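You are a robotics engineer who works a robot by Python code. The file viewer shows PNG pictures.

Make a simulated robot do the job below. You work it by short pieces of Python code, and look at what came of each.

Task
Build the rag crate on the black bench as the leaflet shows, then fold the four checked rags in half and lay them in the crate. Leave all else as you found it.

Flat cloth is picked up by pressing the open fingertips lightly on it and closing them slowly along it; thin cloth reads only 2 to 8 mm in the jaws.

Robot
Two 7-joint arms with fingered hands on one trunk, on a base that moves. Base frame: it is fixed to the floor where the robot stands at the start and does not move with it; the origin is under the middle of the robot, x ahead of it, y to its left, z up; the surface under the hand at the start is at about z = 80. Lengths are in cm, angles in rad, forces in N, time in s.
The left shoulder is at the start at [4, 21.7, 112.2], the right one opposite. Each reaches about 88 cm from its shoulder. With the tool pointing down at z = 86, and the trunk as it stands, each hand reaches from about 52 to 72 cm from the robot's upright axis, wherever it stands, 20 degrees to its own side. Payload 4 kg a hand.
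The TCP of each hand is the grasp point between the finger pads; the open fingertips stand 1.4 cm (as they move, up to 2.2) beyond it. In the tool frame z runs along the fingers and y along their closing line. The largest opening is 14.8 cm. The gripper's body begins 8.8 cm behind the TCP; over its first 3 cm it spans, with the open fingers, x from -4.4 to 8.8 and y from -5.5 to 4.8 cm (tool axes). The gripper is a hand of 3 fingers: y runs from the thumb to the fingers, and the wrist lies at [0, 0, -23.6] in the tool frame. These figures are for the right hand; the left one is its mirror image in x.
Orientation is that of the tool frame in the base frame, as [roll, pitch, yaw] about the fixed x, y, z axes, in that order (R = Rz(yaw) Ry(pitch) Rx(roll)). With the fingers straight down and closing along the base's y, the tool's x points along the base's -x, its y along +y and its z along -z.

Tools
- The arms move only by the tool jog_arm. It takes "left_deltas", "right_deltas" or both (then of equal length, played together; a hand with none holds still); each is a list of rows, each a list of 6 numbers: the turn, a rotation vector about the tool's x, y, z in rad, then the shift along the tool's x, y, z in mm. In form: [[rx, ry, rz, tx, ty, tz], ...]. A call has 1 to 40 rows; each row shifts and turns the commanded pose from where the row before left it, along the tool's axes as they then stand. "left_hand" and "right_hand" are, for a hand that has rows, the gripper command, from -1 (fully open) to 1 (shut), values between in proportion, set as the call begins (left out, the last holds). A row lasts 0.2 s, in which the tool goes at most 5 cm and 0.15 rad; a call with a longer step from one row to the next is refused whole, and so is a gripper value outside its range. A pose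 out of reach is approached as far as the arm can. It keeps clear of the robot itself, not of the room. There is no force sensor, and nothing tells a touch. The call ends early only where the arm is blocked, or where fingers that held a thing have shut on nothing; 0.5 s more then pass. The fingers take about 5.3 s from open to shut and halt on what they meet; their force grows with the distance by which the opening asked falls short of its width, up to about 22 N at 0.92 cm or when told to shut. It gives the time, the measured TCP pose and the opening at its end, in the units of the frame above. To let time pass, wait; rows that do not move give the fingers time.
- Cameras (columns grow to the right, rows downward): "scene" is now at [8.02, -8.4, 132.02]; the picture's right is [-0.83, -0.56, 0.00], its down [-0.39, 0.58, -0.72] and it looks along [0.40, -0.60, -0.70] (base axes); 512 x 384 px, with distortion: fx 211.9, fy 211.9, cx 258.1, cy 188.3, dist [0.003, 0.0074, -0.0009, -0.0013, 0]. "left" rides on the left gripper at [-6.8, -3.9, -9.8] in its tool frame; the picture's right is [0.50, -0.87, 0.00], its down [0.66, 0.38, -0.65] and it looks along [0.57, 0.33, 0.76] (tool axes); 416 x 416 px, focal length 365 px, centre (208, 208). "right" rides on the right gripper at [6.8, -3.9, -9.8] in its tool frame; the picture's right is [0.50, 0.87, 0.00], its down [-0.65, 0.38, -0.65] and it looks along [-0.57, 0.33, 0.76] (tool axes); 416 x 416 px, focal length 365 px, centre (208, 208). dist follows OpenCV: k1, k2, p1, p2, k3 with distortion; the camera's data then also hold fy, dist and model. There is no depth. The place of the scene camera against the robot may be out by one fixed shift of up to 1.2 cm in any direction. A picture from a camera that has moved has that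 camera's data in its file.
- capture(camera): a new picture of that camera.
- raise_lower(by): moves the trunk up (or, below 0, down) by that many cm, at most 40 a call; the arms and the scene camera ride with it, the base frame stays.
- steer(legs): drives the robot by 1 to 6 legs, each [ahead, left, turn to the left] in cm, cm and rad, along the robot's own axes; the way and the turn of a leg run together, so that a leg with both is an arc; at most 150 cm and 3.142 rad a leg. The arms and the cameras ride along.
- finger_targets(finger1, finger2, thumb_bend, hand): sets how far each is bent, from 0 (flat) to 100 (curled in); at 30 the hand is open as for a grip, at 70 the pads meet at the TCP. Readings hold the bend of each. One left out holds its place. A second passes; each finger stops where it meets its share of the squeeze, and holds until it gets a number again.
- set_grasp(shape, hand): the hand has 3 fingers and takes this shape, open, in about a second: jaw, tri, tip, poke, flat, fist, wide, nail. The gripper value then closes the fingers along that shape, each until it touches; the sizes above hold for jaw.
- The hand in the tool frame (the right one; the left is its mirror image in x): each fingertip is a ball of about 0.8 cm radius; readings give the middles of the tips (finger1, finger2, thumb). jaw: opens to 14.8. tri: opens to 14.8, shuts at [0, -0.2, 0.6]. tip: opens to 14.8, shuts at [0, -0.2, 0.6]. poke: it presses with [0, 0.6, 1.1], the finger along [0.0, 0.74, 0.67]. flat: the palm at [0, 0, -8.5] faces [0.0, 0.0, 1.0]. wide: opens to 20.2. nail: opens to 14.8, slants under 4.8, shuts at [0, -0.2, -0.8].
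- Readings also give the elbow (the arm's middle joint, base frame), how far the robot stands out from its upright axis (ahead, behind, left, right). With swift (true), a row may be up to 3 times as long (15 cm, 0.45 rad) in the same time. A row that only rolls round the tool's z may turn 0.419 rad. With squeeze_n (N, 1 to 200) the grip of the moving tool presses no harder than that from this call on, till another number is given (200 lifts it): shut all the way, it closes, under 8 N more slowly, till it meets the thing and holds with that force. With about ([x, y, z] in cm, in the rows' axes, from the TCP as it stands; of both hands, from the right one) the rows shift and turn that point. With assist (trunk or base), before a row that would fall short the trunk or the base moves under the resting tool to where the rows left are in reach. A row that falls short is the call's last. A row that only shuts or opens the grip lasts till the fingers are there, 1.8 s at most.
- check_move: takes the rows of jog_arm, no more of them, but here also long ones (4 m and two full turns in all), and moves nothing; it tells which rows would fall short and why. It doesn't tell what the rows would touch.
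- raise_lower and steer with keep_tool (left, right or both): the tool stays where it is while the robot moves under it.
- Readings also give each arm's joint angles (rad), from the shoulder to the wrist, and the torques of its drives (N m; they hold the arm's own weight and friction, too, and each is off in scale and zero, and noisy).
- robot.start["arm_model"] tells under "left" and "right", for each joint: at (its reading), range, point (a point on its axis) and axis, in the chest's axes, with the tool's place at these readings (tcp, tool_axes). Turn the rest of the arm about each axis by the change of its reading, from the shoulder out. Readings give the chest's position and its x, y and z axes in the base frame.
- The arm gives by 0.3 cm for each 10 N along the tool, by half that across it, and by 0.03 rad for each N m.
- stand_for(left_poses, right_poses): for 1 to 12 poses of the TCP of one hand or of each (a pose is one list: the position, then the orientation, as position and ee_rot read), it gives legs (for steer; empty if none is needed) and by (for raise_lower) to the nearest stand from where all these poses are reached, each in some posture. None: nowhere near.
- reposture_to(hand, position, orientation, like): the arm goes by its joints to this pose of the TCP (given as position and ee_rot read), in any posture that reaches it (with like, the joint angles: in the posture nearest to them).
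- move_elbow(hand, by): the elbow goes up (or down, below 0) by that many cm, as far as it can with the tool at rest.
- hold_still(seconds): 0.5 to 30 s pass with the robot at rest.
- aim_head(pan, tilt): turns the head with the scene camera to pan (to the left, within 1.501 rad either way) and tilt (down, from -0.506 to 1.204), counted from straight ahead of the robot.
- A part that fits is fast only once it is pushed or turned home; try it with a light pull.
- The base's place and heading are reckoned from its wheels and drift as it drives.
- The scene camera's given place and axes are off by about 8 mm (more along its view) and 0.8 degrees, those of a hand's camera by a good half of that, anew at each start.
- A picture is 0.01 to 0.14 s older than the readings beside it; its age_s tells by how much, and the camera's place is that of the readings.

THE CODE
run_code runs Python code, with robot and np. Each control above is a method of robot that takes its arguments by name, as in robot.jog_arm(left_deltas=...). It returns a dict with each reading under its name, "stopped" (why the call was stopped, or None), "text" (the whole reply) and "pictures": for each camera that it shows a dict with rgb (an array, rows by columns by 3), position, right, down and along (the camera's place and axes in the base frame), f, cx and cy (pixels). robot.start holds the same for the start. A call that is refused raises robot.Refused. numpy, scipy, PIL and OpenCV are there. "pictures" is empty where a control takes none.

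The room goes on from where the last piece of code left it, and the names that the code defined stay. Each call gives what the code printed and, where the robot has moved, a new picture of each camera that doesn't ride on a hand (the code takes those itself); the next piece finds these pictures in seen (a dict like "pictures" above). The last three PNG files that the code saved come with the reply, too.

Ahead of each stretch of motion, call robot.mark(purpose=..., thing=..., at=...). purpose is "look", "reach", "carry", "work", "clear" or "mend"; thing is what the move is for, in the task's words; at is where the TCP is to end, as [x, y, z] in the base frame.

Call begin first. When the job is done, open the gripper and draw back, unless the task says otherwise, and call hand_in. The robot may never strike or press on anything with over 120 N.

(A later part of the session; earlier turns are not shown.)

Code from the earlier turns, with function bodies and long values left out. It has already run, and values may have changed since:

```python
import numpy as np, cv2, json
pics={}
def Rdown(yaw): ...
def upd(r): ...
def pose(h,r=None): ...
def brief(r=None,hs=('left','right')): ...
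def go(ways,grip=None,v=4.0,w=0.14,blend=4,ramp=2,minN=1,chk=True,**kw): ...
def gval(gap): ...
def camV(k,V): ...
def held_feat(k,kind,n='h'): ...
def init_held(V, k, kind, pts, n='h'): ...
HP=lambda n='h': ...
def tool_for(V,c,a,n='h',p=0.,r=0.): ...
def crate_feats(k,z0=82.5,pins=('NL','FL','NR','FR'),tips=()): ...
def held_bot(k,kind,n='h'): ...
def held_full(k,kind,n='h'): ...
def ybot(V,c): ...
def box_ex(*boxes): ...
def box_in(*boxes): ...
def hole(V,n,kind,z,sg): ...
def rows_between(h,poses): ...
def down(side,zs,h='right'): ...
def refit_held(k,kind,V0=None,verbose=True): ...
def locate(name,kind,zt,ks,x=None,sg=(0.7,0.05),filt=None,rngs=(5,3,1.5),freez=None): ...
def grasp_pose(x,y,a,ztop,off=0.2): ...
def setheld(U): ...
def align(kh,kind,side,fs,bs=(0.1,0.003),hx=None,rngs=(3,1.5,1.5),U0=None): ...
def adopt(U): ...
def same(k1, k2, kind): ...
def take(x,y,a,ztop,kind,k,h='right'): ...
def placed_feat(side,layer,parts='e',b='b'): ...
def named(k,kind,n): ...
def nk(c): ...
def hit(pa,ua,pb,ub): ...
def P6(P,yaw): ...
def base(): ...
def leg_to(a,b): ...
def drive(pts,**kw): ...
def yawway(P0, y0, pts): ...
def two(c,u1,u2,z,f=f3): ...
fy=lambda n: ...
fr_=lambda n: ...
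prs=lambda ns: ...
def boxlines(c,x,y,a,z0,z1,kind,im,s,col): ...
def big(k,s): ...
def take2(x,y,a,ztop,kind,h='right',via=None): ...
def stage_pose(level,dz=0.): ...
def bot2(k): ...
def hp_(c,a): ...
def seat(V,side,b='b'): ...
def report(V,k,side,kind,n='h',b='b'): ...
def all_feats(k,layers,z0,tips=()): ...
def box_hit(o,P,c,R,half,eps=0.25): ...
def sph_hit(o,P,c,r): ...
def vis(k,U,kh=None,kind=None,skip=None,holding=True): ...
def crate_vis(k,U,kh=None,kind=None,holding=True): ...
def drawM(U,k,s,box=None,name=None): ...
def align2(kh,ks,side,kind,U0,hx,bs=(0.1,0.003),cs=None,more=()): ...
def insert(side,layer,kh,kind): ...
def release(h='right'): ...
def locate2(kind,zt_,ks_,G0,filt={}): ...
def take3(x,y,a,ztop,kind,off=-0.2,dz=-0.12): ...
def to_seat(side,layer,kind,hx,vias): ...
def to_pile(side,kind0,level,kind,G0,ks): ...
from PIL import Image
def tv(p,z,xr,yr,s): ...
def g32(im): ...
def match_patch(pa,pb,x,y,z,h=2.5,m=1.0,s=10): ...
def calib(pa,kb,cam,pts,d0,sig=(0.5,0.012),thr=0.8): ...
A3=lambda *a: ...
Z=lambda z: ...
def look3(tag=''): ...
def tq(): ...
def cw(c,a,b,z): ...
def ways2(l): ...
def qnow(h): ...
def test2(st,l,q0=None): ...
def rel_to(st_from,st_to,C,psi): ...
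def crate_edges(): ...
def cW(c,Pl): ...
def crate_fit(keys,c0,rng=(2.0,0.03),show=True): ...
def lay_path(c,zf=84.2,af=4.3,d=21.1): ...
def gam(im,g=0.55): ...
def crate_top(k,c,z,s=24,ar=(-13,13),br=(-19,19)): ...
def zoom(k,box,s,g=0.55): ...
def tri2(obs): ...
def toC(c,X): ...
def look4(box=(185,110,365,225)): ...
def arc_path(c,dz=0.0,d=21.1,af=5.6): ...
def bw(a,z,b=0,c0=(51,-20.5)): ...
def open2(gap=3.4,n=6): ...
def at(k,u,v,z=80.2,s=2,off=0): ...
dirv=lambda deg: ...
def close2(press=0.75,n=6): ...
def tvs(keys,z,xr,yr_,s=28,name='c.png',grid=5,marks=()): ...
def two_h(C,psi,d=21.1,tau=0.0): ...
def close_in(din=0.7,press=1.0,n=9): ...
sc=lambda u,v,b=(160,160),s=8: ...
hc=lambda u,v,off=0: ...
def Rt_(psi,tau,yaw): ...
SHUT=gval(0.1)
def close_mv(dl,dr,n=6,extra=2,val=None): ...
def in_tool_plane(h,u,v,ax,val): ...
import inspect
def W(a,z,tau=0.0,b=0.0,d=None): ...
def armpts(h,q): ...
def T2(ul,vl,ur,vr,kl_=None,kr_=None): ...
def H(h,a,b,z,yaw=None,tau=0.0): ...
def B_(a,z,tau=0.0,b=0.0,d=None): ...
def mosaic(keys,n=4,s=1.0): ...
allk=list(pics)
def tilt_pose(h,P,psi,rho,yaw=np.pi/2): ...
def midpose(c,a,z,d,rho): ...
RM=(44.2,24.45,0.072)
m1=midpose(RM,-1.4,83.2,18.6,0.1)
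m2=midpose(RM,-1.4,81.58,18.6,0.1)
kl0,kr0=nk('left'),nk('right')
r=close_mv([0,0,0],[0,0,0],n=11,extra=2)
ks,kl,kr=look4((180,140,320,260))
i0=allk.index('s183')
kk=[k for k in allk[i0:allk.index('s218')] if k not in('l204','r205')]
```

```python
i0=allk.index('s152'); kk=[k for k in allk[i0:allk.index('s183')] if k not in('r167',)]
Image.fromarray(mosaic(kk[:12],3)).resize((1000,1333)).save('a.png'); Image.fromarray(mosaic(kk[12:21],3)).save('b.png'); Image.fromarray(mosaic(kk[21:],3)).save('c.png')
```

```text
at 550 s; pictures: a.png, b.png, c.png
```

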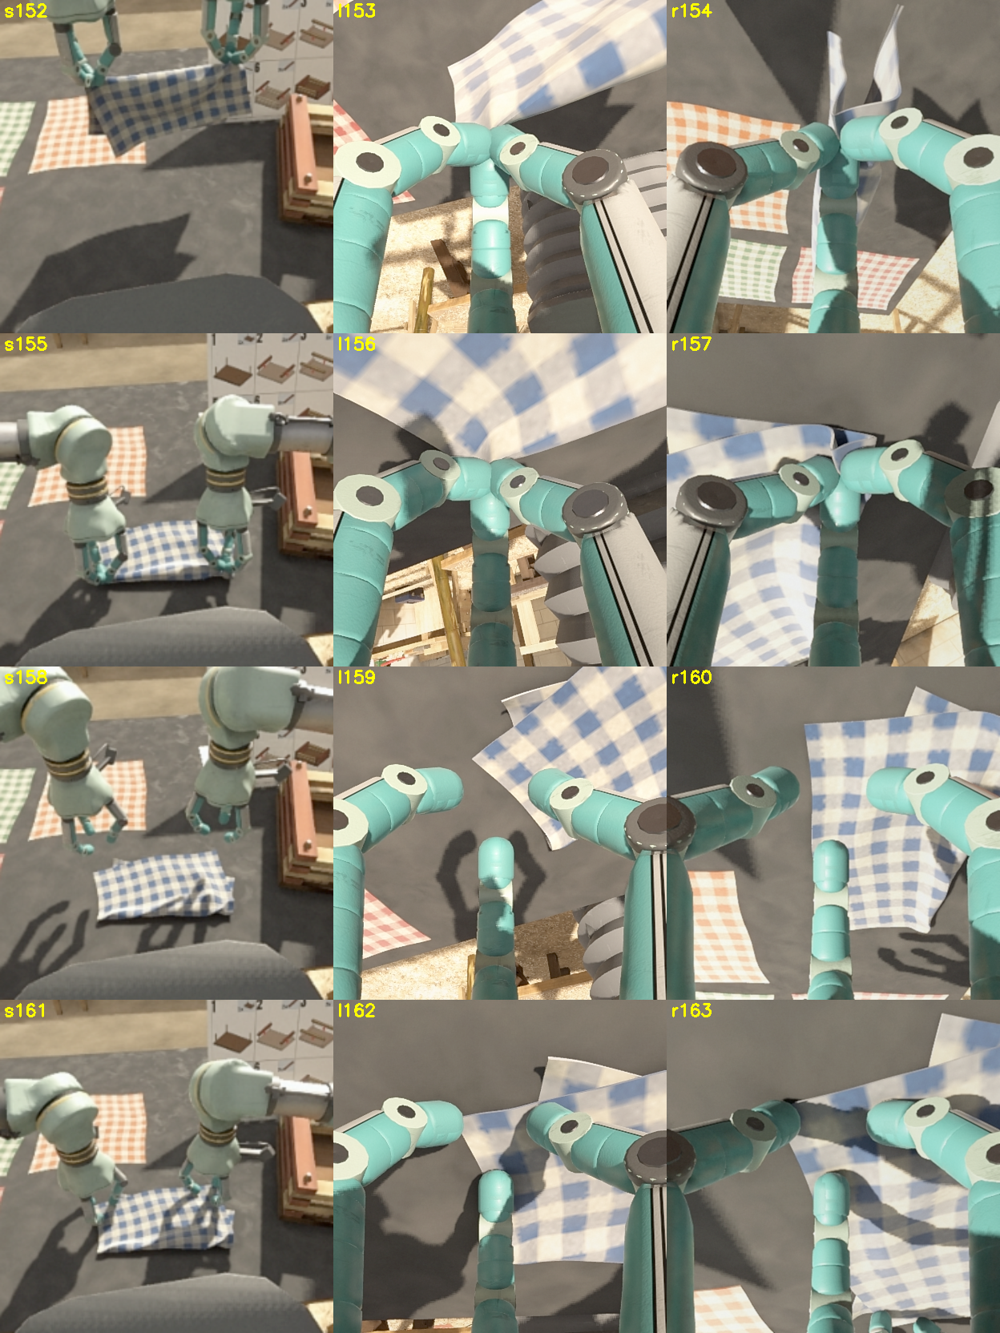

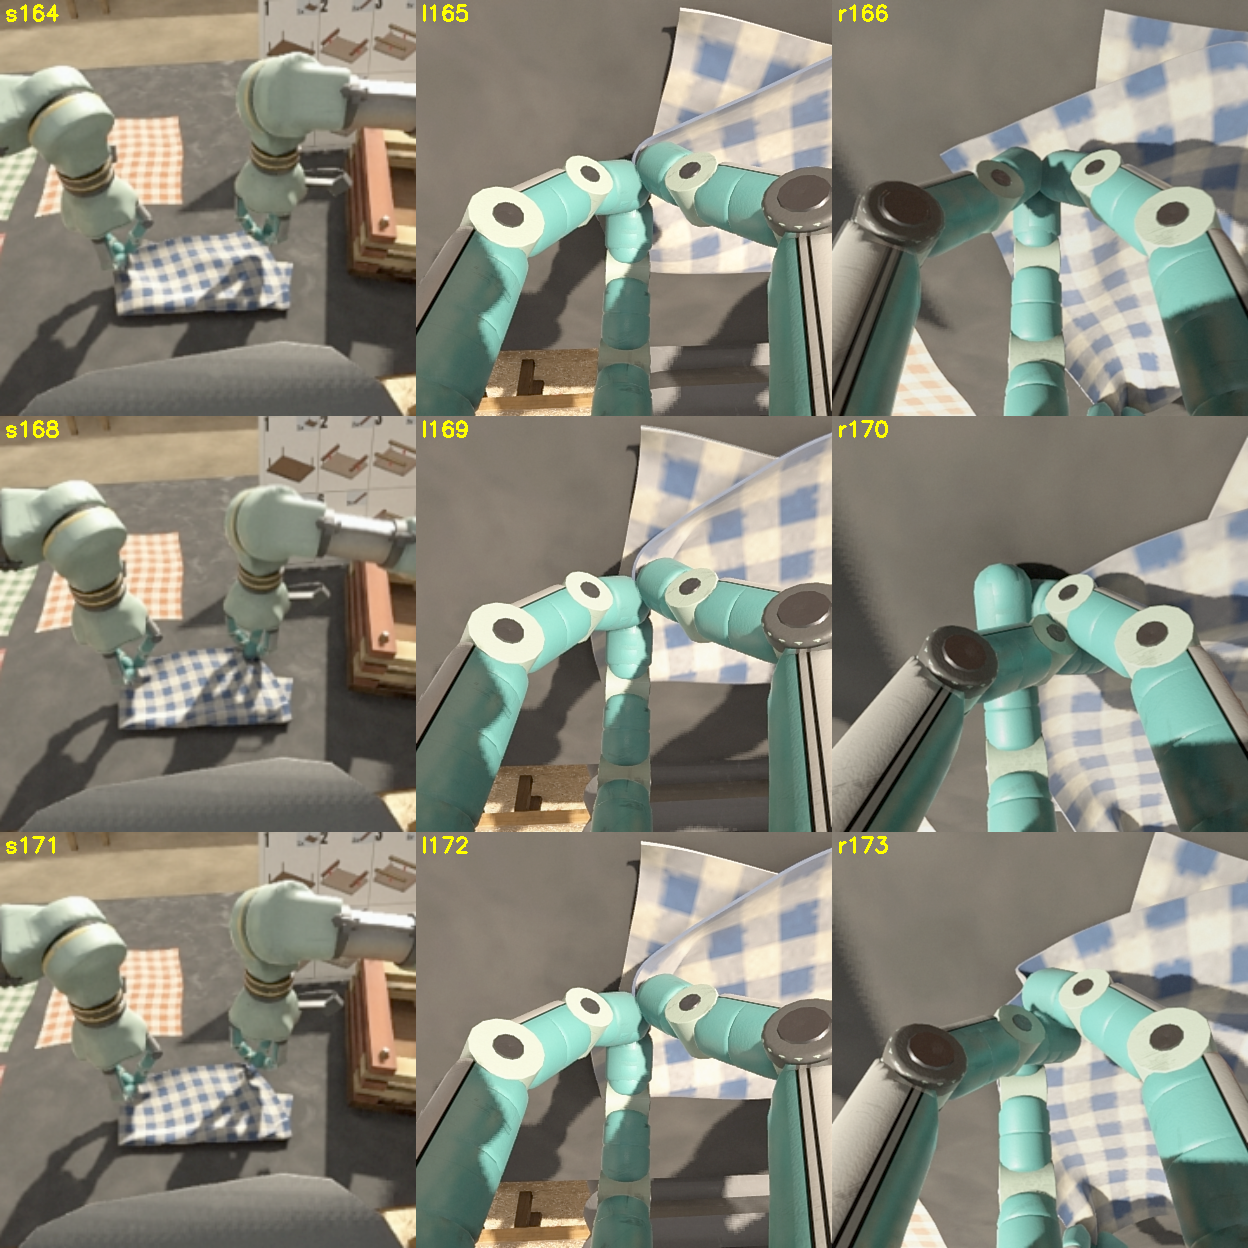

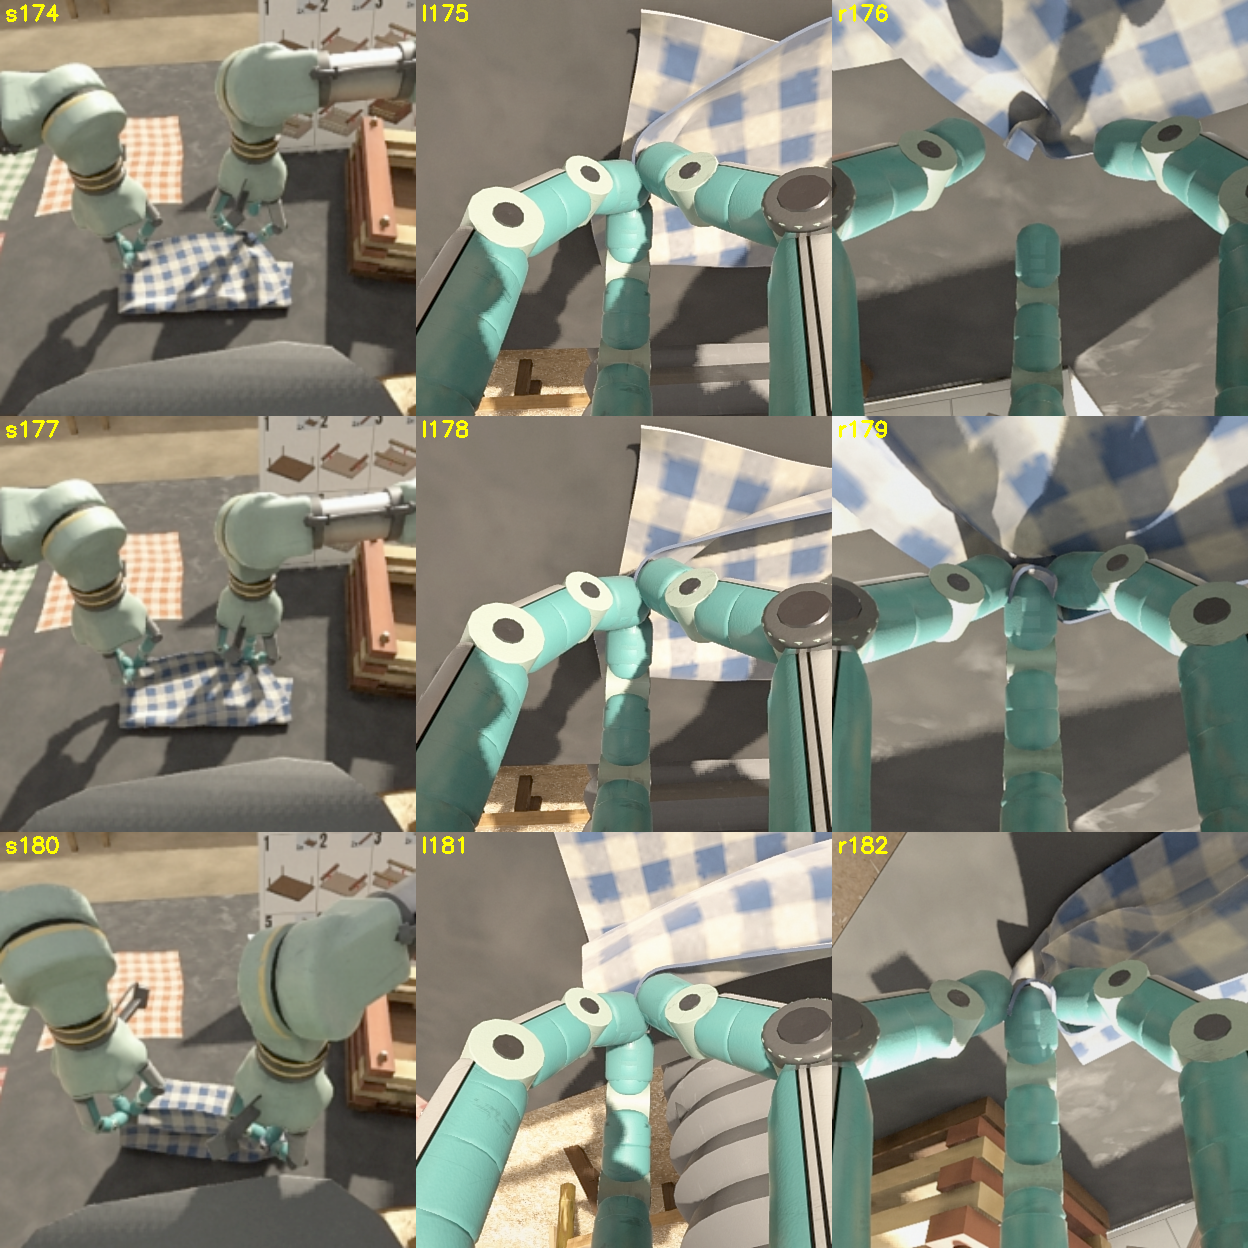

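```python
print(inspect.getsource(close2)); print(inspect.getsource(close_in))
def tcp_from_cam(k):
    p=pics[k]; h='left' if k[0]=='l' else 'right'
    # tool frame from the camera's axes
    s=-1 if h=='left' else 1
    rt=np.array([0.50,0.87*s,0.0]); al=np.array([-0.57*s,0.33,0.76]); dn=np.array([-0.65*s,0.38,-0.65])
    A=np.array([rt,dn,al]).T; B=np.array([p['right'],p['down'],p['along']]).T
    U,_,Vt=np.linalg.svd(B@A.T); R=U@Vt
    return np.array(p['position'])-R@np.array([6.8*s,-3.9,-9.8]),R
for k in ['l126','r127','l129','r130','l132','r133','l162','r163','l165','r166','l263','r264']:
    P,R=tcp_from_cam(k); print(k,P.round(2),round(np.degrees(np.arctan2(R[1,1],R[0,1]))-90),R[:,2].round(2),{x:pics[k][x] for x in pics[k] if x not in('rgb','position','right','down','along','f','cx','cy')})
Image.fromarray(np.vstack([np.hstack([zoom(k,(0,0,416,416),1.7,0.9) for k in ks2]) for ks2 in (('l126','r127'),('l129','r130'))])).save('a.png')
```

```text
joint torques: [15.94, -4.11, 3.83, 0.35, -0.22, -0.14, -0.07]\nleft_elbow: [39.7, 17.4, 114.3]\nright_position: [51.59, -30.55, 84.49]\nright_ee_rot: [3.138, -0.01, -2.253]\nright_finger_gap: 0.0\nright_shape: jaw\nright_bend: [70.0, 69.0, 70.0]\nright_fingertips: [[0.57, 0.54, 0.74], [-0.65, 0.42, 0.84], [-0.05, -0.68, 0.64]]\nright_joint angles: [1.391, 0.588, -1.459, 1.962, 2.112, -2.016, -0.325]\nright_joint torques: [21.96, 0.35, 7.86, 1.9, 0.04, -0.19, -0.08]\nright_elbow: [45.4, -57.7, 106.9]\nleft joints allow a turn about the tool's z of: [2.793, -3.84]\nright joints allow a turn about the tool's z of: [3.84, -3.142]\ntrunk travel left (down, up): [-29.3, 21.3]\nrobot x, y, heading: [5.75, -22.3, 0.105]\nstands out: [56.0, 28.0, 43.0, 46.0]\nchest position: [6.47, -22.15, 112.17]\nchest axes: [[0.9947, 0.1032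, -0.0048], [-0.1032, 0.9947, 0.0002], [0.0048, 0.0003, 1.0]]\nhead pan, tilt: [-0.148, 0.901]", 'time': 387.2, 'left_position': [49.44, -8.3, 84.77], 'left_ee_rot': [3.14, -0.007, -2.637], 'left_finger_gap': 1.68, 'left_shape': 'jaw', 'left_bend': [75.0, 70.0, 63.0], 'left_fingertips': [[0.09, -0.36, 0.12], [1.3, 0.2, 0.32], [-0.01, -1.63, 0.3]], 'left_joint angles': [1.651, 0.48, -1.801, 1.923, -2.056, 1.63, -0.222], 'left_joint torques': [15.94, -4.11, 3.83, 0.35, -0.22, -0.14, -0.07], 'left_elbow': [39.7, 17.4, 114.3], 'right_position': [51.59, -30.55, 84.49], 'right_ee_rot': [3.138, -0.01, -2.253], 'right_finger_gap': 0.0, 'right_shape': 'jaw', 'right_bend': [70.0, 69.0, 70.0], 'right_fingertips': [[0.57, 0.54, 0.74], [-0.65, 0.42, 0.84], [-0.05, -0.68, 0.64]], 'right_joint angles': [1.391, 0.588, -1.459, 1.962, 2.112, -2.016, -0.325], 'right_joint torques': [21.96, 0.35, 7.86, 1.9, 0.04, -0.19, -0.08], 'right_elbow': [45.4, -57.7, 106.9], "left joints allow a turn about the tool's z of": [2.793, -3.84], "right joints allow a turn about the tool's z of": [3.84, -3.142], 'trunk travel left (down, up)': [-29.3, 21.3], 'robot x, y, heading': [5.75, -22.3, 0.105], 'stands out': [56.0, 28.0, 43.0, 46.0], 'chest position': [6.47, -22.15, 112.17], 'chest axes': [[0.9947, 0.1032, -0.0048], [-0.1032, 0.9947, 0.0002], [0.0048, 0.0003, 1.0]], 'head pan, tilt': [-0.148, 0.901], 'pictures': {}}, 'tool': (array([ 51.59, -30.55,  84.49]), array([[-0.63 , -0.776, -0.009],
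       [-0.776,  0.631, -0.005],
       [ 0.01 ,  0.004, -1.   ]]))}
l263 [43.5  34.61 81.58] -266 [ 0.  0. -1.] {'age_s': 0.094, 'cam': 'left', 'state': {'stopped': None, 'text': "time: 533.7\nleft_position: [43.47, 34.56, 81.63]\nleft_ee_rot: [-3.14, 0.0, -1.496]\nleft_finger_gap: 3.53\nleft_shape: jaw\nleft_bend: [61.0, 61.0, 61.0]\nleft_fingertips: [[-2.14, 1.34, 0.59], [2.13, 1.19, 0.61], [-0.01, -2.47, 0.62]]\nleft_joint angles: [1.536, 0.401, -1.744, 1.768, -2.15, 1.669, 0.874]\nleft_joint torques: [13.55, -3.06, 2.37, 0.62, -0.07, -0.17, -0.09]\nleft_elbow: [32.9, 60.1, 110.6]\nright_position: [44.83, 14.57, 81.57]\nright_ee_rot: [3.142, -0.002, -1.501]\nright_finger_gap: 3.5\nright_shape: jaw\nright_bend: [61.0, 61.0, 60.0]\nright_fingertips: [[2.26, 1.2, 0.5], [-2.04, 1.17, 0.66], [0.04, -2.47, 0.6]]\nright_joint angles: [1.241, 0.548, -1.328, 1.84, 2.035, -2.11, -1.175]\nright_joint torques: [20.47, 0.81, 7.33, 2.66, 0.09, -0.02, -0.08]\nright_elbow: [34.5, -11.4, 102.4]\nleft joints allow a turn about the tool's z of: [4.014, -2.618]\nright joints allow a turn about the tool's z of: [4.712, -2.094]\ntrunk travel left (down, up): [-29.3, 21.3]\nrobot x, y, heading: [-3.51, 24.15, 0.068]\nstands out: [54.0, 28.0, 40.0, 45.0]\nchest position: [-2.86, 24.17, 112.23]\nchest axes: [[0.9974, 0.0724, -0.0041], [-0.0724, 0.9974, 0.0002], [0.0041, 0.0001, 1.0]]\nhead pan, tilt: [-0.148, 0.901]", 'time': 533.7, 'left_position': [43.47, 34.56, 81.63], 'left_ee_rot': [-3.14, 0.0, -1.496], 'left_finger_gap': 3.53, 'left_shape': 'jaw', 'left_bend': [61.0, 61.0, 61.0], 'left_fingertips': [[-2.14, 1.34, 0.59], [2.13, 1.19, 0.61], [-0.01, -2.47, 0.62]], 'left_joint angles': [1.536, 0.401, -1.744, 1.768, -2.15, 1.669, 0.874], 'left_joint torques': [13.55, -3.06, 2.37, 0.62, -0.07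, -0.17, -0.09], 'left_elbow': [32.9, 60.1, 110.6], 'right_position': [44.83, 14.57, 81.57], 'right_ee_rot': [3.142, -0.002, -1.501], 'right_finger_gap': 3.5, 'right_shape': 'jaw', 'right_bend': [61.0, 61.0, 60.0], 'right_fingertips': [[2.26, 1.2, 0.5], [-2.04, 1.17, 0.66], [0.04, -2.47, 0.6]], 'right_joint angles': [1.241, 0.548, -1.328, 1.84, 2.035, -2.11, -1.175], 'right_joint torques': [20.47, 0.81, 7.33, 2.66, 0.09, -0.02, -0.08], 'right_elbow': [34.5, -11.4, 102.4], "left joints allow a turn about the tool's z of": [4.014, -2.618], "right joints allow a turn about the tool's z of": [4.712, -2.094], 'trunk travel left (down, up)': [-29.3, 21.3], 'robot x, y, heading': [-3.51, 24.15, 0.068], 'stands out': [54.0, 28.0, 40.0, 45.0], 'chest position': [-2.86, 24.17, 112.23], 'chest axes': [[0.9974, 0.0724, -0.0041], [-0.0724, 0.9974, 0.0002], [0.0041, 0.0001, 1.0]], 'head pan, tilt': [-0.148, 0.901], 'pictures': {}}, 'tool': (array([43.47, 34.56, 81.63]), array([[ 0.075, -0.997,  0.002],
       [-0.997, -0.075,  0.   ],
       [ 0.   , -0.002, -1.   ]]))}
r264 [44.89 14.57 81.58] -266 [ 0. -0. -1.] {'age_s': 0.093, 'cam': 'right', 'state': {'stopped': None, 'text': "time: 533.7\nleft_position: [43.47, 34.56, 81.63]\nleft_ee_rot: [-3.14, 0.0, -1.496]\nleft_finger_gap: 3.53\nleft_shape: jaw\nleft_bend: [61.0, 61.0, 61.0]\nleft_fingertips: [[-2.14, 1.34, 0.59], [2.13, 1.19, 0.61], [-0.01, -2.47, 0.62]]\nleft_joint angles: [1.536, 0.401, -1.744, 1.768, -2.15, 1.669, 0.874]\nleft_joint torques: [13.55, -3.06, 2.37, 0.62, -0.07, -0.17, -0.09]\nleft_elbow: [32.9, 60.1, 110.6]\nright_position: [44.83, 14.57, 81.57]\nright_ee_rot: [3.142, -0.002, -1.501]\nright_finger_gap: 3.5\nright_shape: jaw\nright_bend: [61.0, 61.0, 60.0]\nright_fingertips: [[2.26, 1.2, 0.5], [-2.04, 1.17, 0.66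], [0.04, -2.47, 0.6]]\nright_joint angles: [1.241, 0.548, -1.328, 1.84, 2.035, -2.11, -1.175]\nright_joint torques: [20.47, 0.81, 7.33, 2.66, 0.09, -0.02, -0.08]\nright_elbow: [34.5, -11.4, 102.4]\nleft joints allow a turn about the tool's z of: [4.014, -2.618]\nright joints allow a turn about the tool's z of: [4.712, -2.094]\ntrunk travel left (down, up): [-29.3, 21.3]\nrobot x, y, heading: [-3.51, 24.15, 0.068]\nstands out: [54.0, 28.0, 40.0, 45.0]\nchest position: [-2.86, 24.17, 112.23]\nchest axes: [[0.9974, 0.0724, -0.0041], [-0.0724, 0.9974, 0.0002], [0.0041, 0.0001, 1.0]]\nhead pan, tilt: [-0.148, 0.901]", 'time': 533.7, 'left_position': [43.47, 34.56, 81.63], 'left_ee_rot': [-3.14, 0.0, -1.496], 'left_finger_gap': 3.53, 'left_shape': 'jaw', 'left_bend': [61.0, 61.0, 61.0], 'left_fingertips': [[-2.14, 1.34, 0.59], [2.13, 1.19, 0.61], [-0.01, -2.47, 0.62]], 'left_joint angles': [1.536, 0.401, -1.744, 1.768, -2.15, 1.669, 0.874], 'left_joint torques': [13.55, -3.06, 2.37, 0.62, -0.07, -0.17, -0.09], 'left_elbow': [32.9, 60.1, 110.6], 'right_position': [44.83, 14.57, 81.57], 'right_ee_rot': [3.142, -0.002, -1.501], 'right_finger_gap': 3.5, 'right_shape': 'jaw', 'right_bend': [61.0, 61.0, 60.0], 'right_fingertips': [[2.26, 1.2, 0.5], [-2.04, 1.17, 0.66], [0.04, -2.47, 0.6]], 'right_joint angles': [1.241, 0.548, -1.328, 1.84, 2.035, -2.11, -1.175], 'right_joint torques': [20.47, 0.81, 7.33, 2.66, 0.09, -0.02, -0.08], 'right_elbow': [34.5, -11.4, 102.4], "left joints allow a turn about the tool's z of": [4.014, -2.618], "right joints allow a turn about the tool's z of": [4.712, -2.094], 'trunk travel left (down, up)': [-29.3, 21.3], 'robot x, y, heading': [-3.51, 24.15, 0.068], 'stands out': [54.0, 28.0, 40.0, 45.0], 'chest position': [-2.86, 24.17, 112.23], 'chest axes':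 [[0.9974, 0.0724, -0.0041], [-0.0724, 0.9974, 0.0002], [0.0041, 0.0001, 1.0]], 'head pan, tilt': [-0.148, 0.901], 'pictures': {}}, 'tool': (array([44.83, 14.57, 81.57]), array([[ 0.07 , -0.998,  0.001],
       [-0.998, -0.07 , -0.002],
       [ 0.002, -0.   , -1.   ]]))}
at 550 s; pictures: a.png
```

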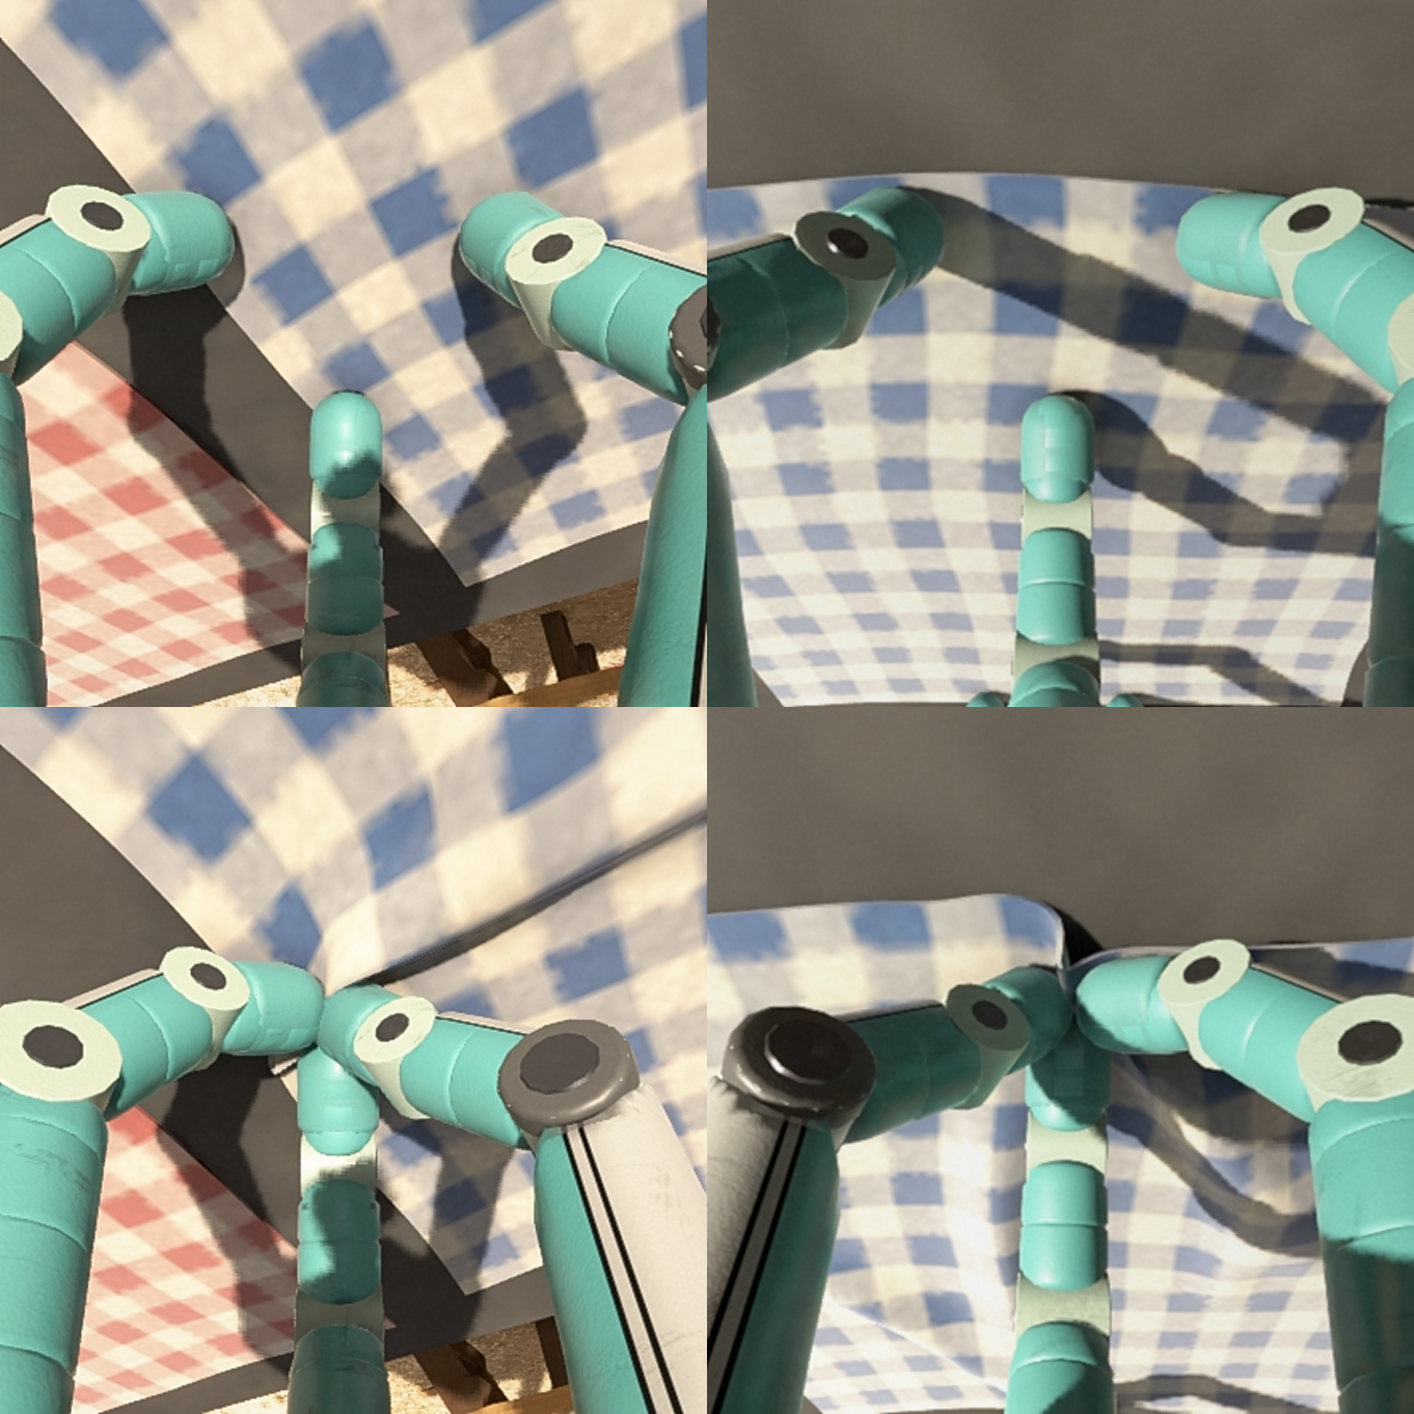

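```python
for k in ['l123','l126','l129','l132','l162','l165','l169','l178','l187','l190','l193','l202','l204','l207','l210','l234','l263','l265','l270']:
    if k not in pics: continue
    s=pics[k]['state']; print(k,s['time'],*[(s[h+'_position'],s[h+'_finger_gap'],round(np.degrees(s[h+'_ee_rot'][2])+180)) for h in('left','right')])
```

```text
l123 324.1 ([45.11, 5.38, 84.62], 5.39, 358) ([44.44, -15.83, 84.19], 5.21, 58)
l126 325.8 ([45.25, 5.39, 81.63], 5.46, 358) ([44.64, -15.73, 81.59], 5.28, 58)
l129 331.3 ([45.26, 5.36, 81.38], 1.08, 359) ([44.68, -15.75, 81.38], 0.91, 58)
l132 334.0 ([45.22, 5.42, 86.38], 1.08, 358) ([44.68, -15.74, 86.39], 0.91, 58)
l162 381.5 ([50.55, -8.47, 81.66], 3.46, 29) ([53.13, -30.34, 81.57], 3.57, 51)
l165 387.2 ([49.44, -8.3, 84.77], 1.68, 29) ([51.59, -30.55, 84.49], 0.0, 51)
l169 395.6 ([49.41, -9.58, 84.83], 1.68, 29) ([54.2, -28.94, 81.72], 0.0, 59)
l178 410.7 ([49.47, -9.61, 84.81], 1.68, 29) ([53.14, -27.88, 81.34], 1.89, 310)
l187 423.6 ([52.71, -12.16, 86.48], 5.21, 5) ([47.72, -32.8, 86.47], 5.21, 285)
l190 432.2 ([50.61, -12.78, 85.39], 1.85, 4) ([46.2, -31.09, 85.34], 0.94, 285)
l193 437.9 ([50.23, -13.64, 81.72], 5.21, 3) ([46.57, -30.82, 83.41], 0.94, 285)
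l202 456.9 ([43.89, -11.14, 85.44], 3.33, 77) ([41.65, -30.19, 85.54], 3.43, 89)
l204 458.9 ([43.96, -11.2, 81.66], 3.36, 78) ([40.88, -30.18, 81.57], 3.46, 89)
l207 461.1 ([45.13, -11.46, 81.8], 0.0, 78) ([42.18, -30.12, 81.72], 0.0, 89)
l210 464.8 ([45.79, -11.48, 86.23], 0.0, 77) ([43.24, -30.25, 86.15], 0.0, 89)
l234 501.1 ([57.74, -54.22, 83.71], 3.39, 106) ([52.74, -74.9, 83.64], 3.46, 46)
l263 533.7 ([43.47, 34.56, 81.63], 3.53, 94) ([44.83, 14.57, 81.57], 3.5, 94)
l265 539.2 ([43.48, 34.44, 81.8], 0.0, 94) ([44.92, 14.5, 81.79], 0.0, 94)
l270 545.2 ([42.17, 33.61, 81.82], 6.54, 94) ([43.42, 15.17, 81.72], 6.51, 94)
at 550 s; pictures: none, as the robot has not moved
```

```python
YL,YR=np.radians(60),np.radians(120)
robot.mark(purpose='mend',thing='red checked rag',at=[44.5,24.8,89])
def WW(c,a,z,d,tau=0.0,b=0.0): return (cw(c,a,b,z),c[2],d,tau)
m1=midpose(RM,-1.4,84.5,19,0.07)
w=ways2([WW(RM,0,89,26.5)])
r=go({h:[m1[h]]+w[h] for h in w},grip={'left':gval(5.5),'right':gval(5.5)},v=2.0,blend=2)
brief()
ks,kl,kr=look4((180,130,320,260))
tvs([ks,kl,kr],80.2,(27,61),(7,42),s=16)
```

```text
t 551.8 stopped None base [-3.51, 24.15, 0.066] chest [-2.78, 24.17, 112.15] out [58.0, 28.0, 43.0, 48.0]
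  left [43.57 37.82 88.54] yaw 1.119 z-axis [-0.009 -0.003 -1.   ] gap 5.56 bend [55.0, 55.0, 55.0] 
    tips [[-3.08, 1.82, 0.6], [3.15, 1.86, 0.69], [0.07, -3.49, 0.68]] q [1.717, 0.485, -1.773, 1.813, -1.983, 1.691, 0.269] elbow [31.4, 62.8, 116.6]
  right [45.39 11.28 89.  ] yaw 2.166 z-axis [-0.003  0.002 -1.   ] gap 5.46 bend [55.0, 55.0, 56.0] 
    tips [[2.98, 1.81, 0.57], [-3.03, 1.72, 0.62], [0.0, -3.52, 0.58]] q [1.363, 0.625, -1.253, 1.873, 2.285, -2.267, -1.635] elbow [34.4, -13.9, 106.7]
s275 l276 r277
at 552 s; pictures: scene, a.png, b.png, c.png
```

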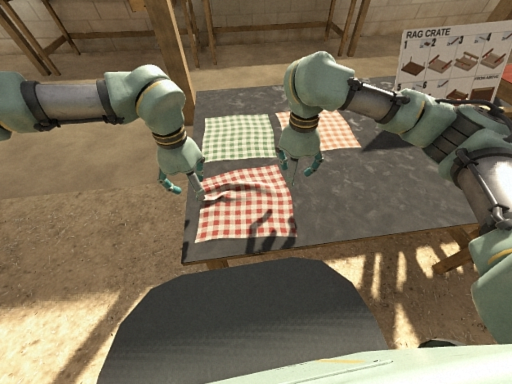

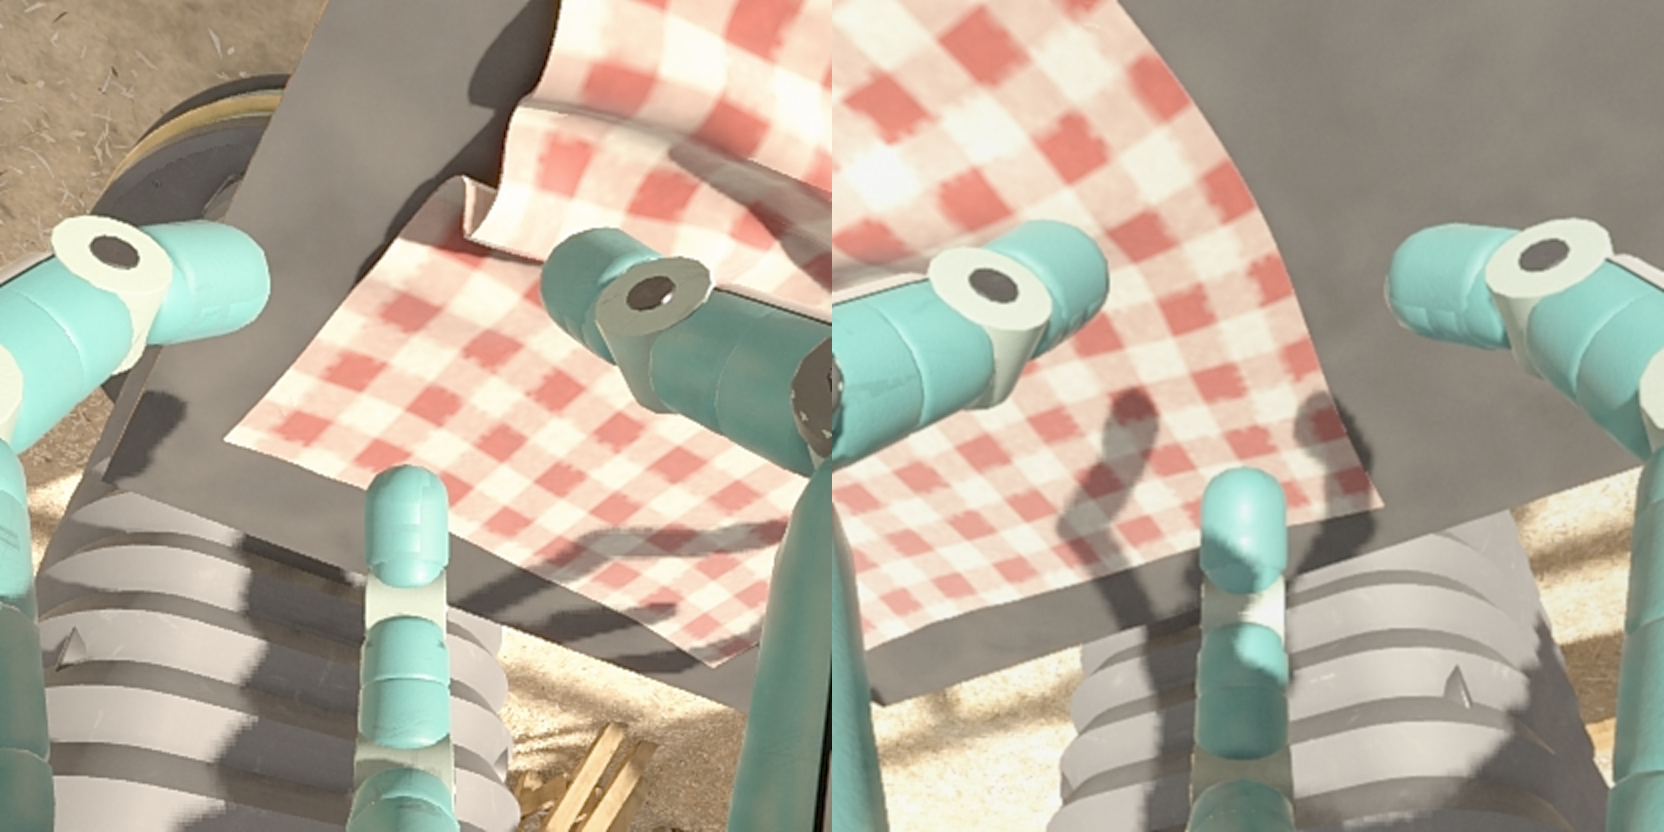

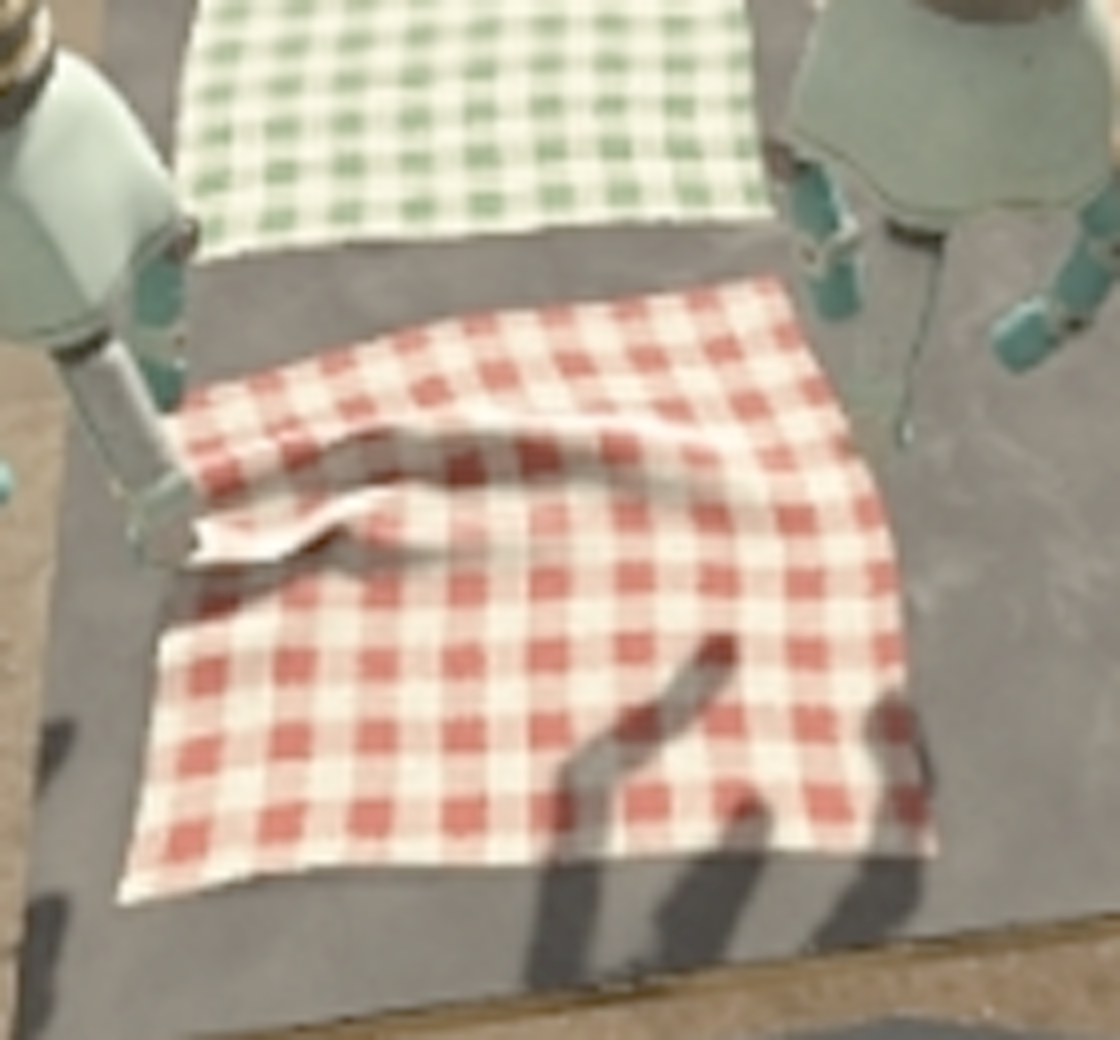

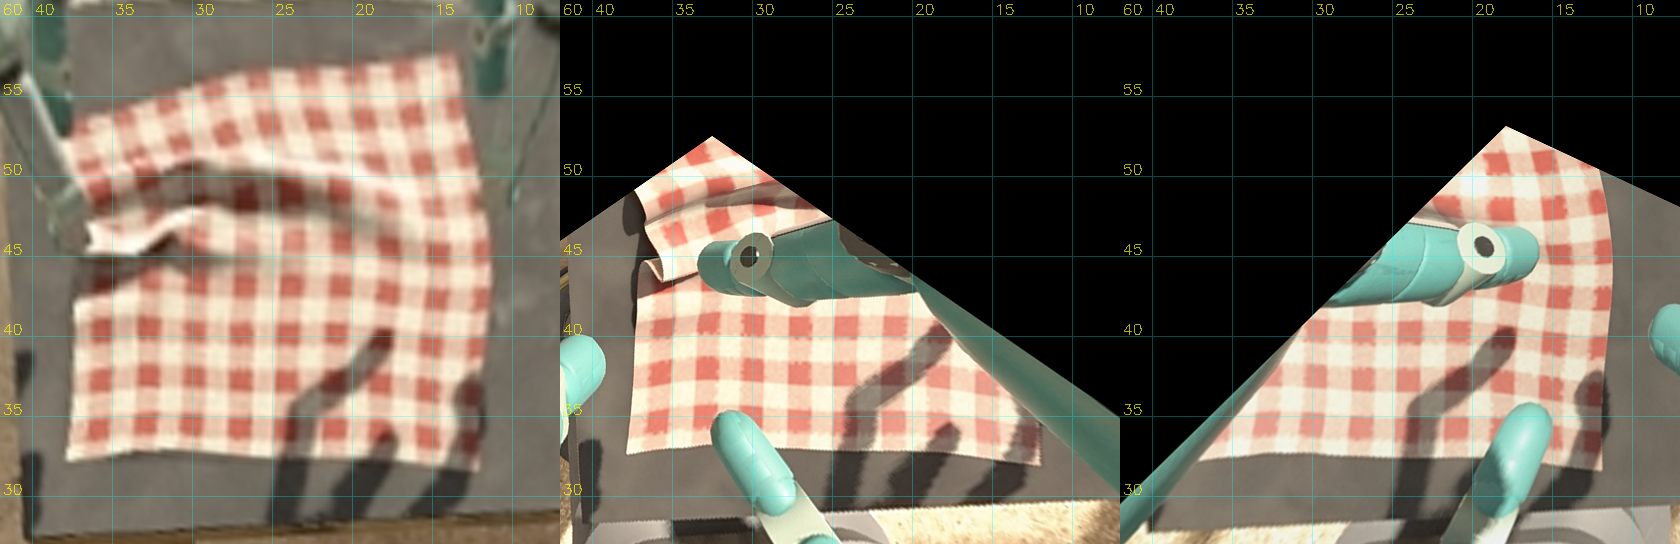

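```python
for nm,u,v in [('row6',565,160),('row7',622,88),('apex',467,238),('valley',465,178),('edge17',505,150),('NL',224,438),('row3',412,298)]:
    print(nm,[at(kl,u,v,z).round(1).tolist() for z in (80.2,81,82)])
for nm,u,v in [('NR',1384,505),('r1',1345,455),('r2',1328,420),('r3',1302,360),('r4',1275,285),('r5',1232,195),('r6',1160,92),('e4',1290,283),('e5',1252,195),('e6',1183,85)]:
    print(nm,at(kr,u,v,80.2,off=832).round(1))
print(tri2([(kl,*hc(467,238)),(ks,*sc(190,565,(180,130),8))]))
Image.fromarray(np.hstack([zoom(kl,(170,0,416,200),4,0.9),zoom(ks,(195,165,245,215),16,0.9)])).save('a.png')
```

```text
row6 [[46.5, 34.9, 80.2], [46.7, 35.2, 81.0], [46.9, 35.6, 82.0]]
row7 [[48.6, 35.0, 80.2], [48.7, 35.3, 81.0], [48.8, 35.7, 82.0]]
apex [[43.4, 35.6, 80.2], [43.7, 35.9, 81.0], [44.1, 36.3, 82.0]]
valley [[44.7, 36.7, 80.2], [45.0, 36.9, 81.0], [45.3, 37.2, 82.0]]
edge17 [[45.9, 36.3, 80.2], [46.1, 36.6, 81.0], [46.3, 36.9, 82.0]]
NL [[32.7, 37.9, 80.2], [33.5, 38.1, 81.0], [34.5, 38.3, 82.0]]
row3 [[41.0, 35.8, 80.2], [41.4, 36.1, 81.0], [41.9, 36.4, 82.0]]
NR [31.6 11.9 80.2]
r1 [34.8 12.3 80.2]
r2 [36.6 12.3 80.2]
r3 [39.3 12.1 80.2]
r4 [42.1 11.8 80.2]
r5 [45.2 11.7 80.2]
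r6 [48.3 12.2 80.2]
e4 [42.  11.4 80.2]
e5 [44.9 11.2 80.2]
e6 [48.2 11.6 80.2]
(array([43.994, 36.192, 81.722]), np.float64(0.015185596430246341))
at 552 s; pictures: a.png
```

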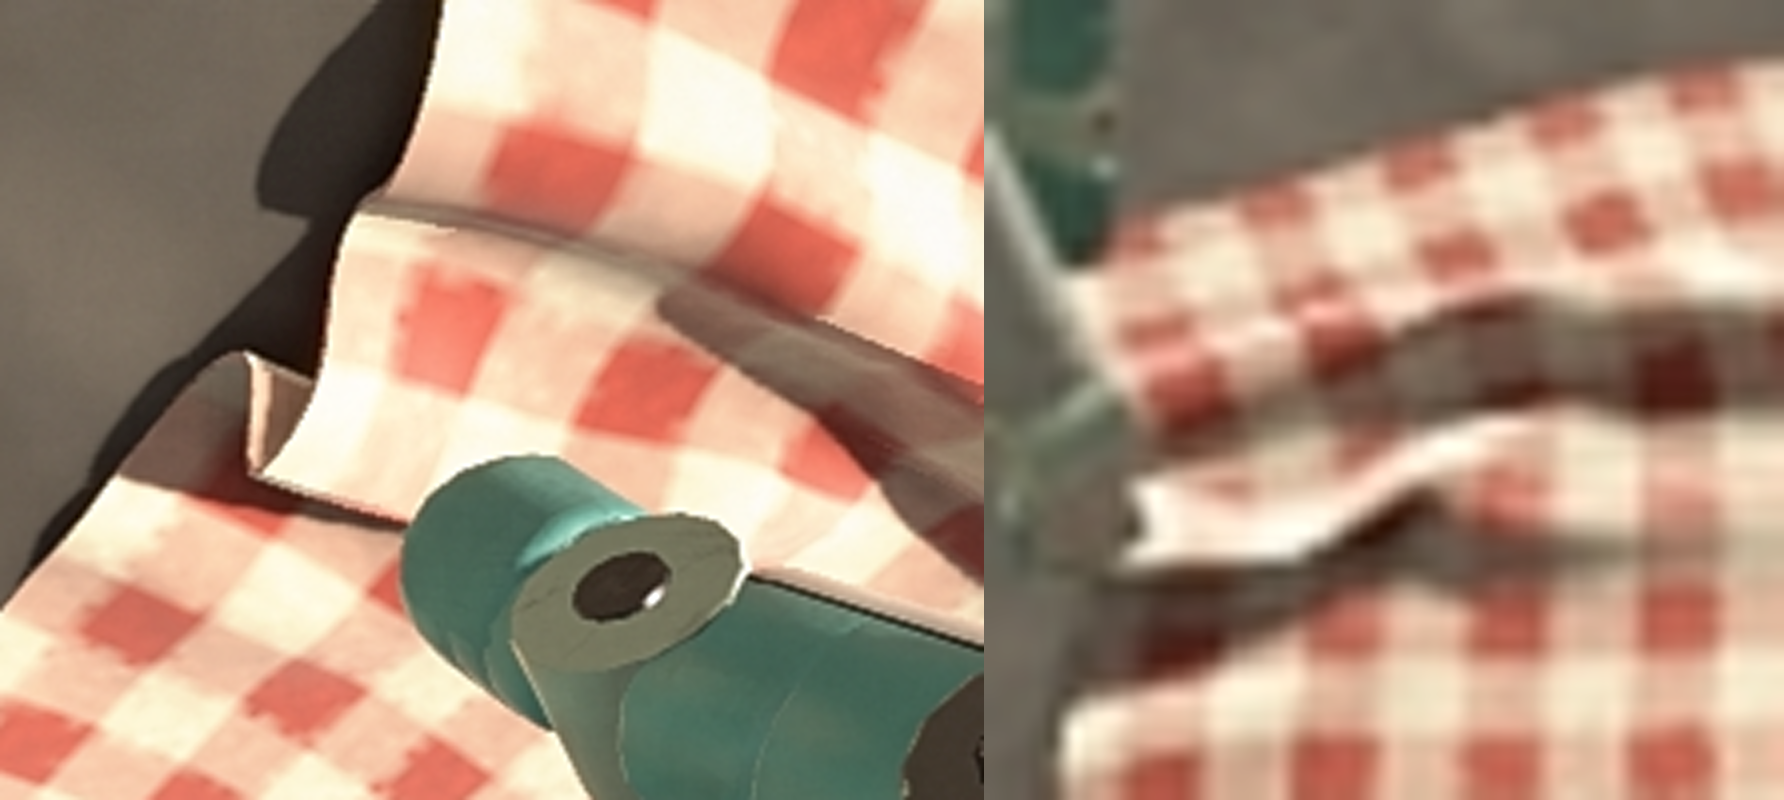

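```python
def rgap(g): return 0.75+0.503*g
def edge_pose(h,pc,psi,gap,z):
    s=1 if h=='left' else -1; out=A3(-np.sin(psi),np.cos(psi),0)*s
    return (A3(pc[0],pc[1],z)+out*0.5*rgap(gap),Rdown(psi+np.radians(60 if h=='left' else 120))),out
def close_edge(E,G,extra=2,val=None):
    rows={}; N=max(int(round((G[h]-0.6)/2.8/0.2)) for h in E)+extra
    for h in E:
        n=max(2,int(round((G[h]-0.6)/2.8/0.2))); d=-E[h][1]*(rgap(G[h])-1.1)/2
        rows[h+'_deltas']=[[0,0,0,*map(float,pose(h)[1].T@d*10/n)]]*n+[[0]*6]*(N-n); rows[h+'_hand']=SHUT if val is None else val
    r=upd(robot.jog_arm(**rows)); print(r['stopped']); return r
G={'left':3.7,'right':6.1}
E={'left':edge_pose('left',(44.3,36.15),-0.05,G['left'],81.5),'right':edge_pose('right',(44.65,12.1),0.03,G['right'],81.5)}
robot.mark(purpose='reach',thing='red checked rag',at=[44.5,24.1,81.5])
r=go({h:[(E[h][0][0]+Z(2.5),E[h][0][1]),E[h][0]] for h in E},grip={h:gval(G[h]) for h in E},v=1.6,blend=1.5)
brief()
ks,kl,kr=look4((180,140,320,260))
```

```text
t 553.5 stopped None base [-3.5, 24.15, 0.068] chest [-2.84, 24.16, 112.15] out [59.0, 28.0, 42.0, 49.0]
  left [44.38 37.41 81.67] yaw 0.999 z-axis [ 0.004  0.003 -1.   ] gap 3.67 bend [60.0, 60.0, 60.0] 
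    tips [[-2.33, 1.3, 0.57], [2.23, 1.44, 0.61], [0.0, -2.55, 0.55]] q [1.599, 0.45, -1.833, 1.761, -2.068, 1.576, 0.202] elbow [32.2, 61.8, 112.4]
  right [44.65 10.16 81.58] yaw 2.131 z-axis [ 0.002  0.004 -1.   ] gap 6.09 bend [54.0, 54.0, 54.0] 
    tips [[3.28, 1.97, 0.63], [-3.33, 1.88, 0.51], [-0.02, -3.76, 0.58]] q [1.147, 0.644, -1.192, 1.892, 2.065, -2.217, -1.689] elbow [32.2, -14.7, 100.5]
s278 l279 r280
at 553 s; pictures: scene, a.png, b.png
```

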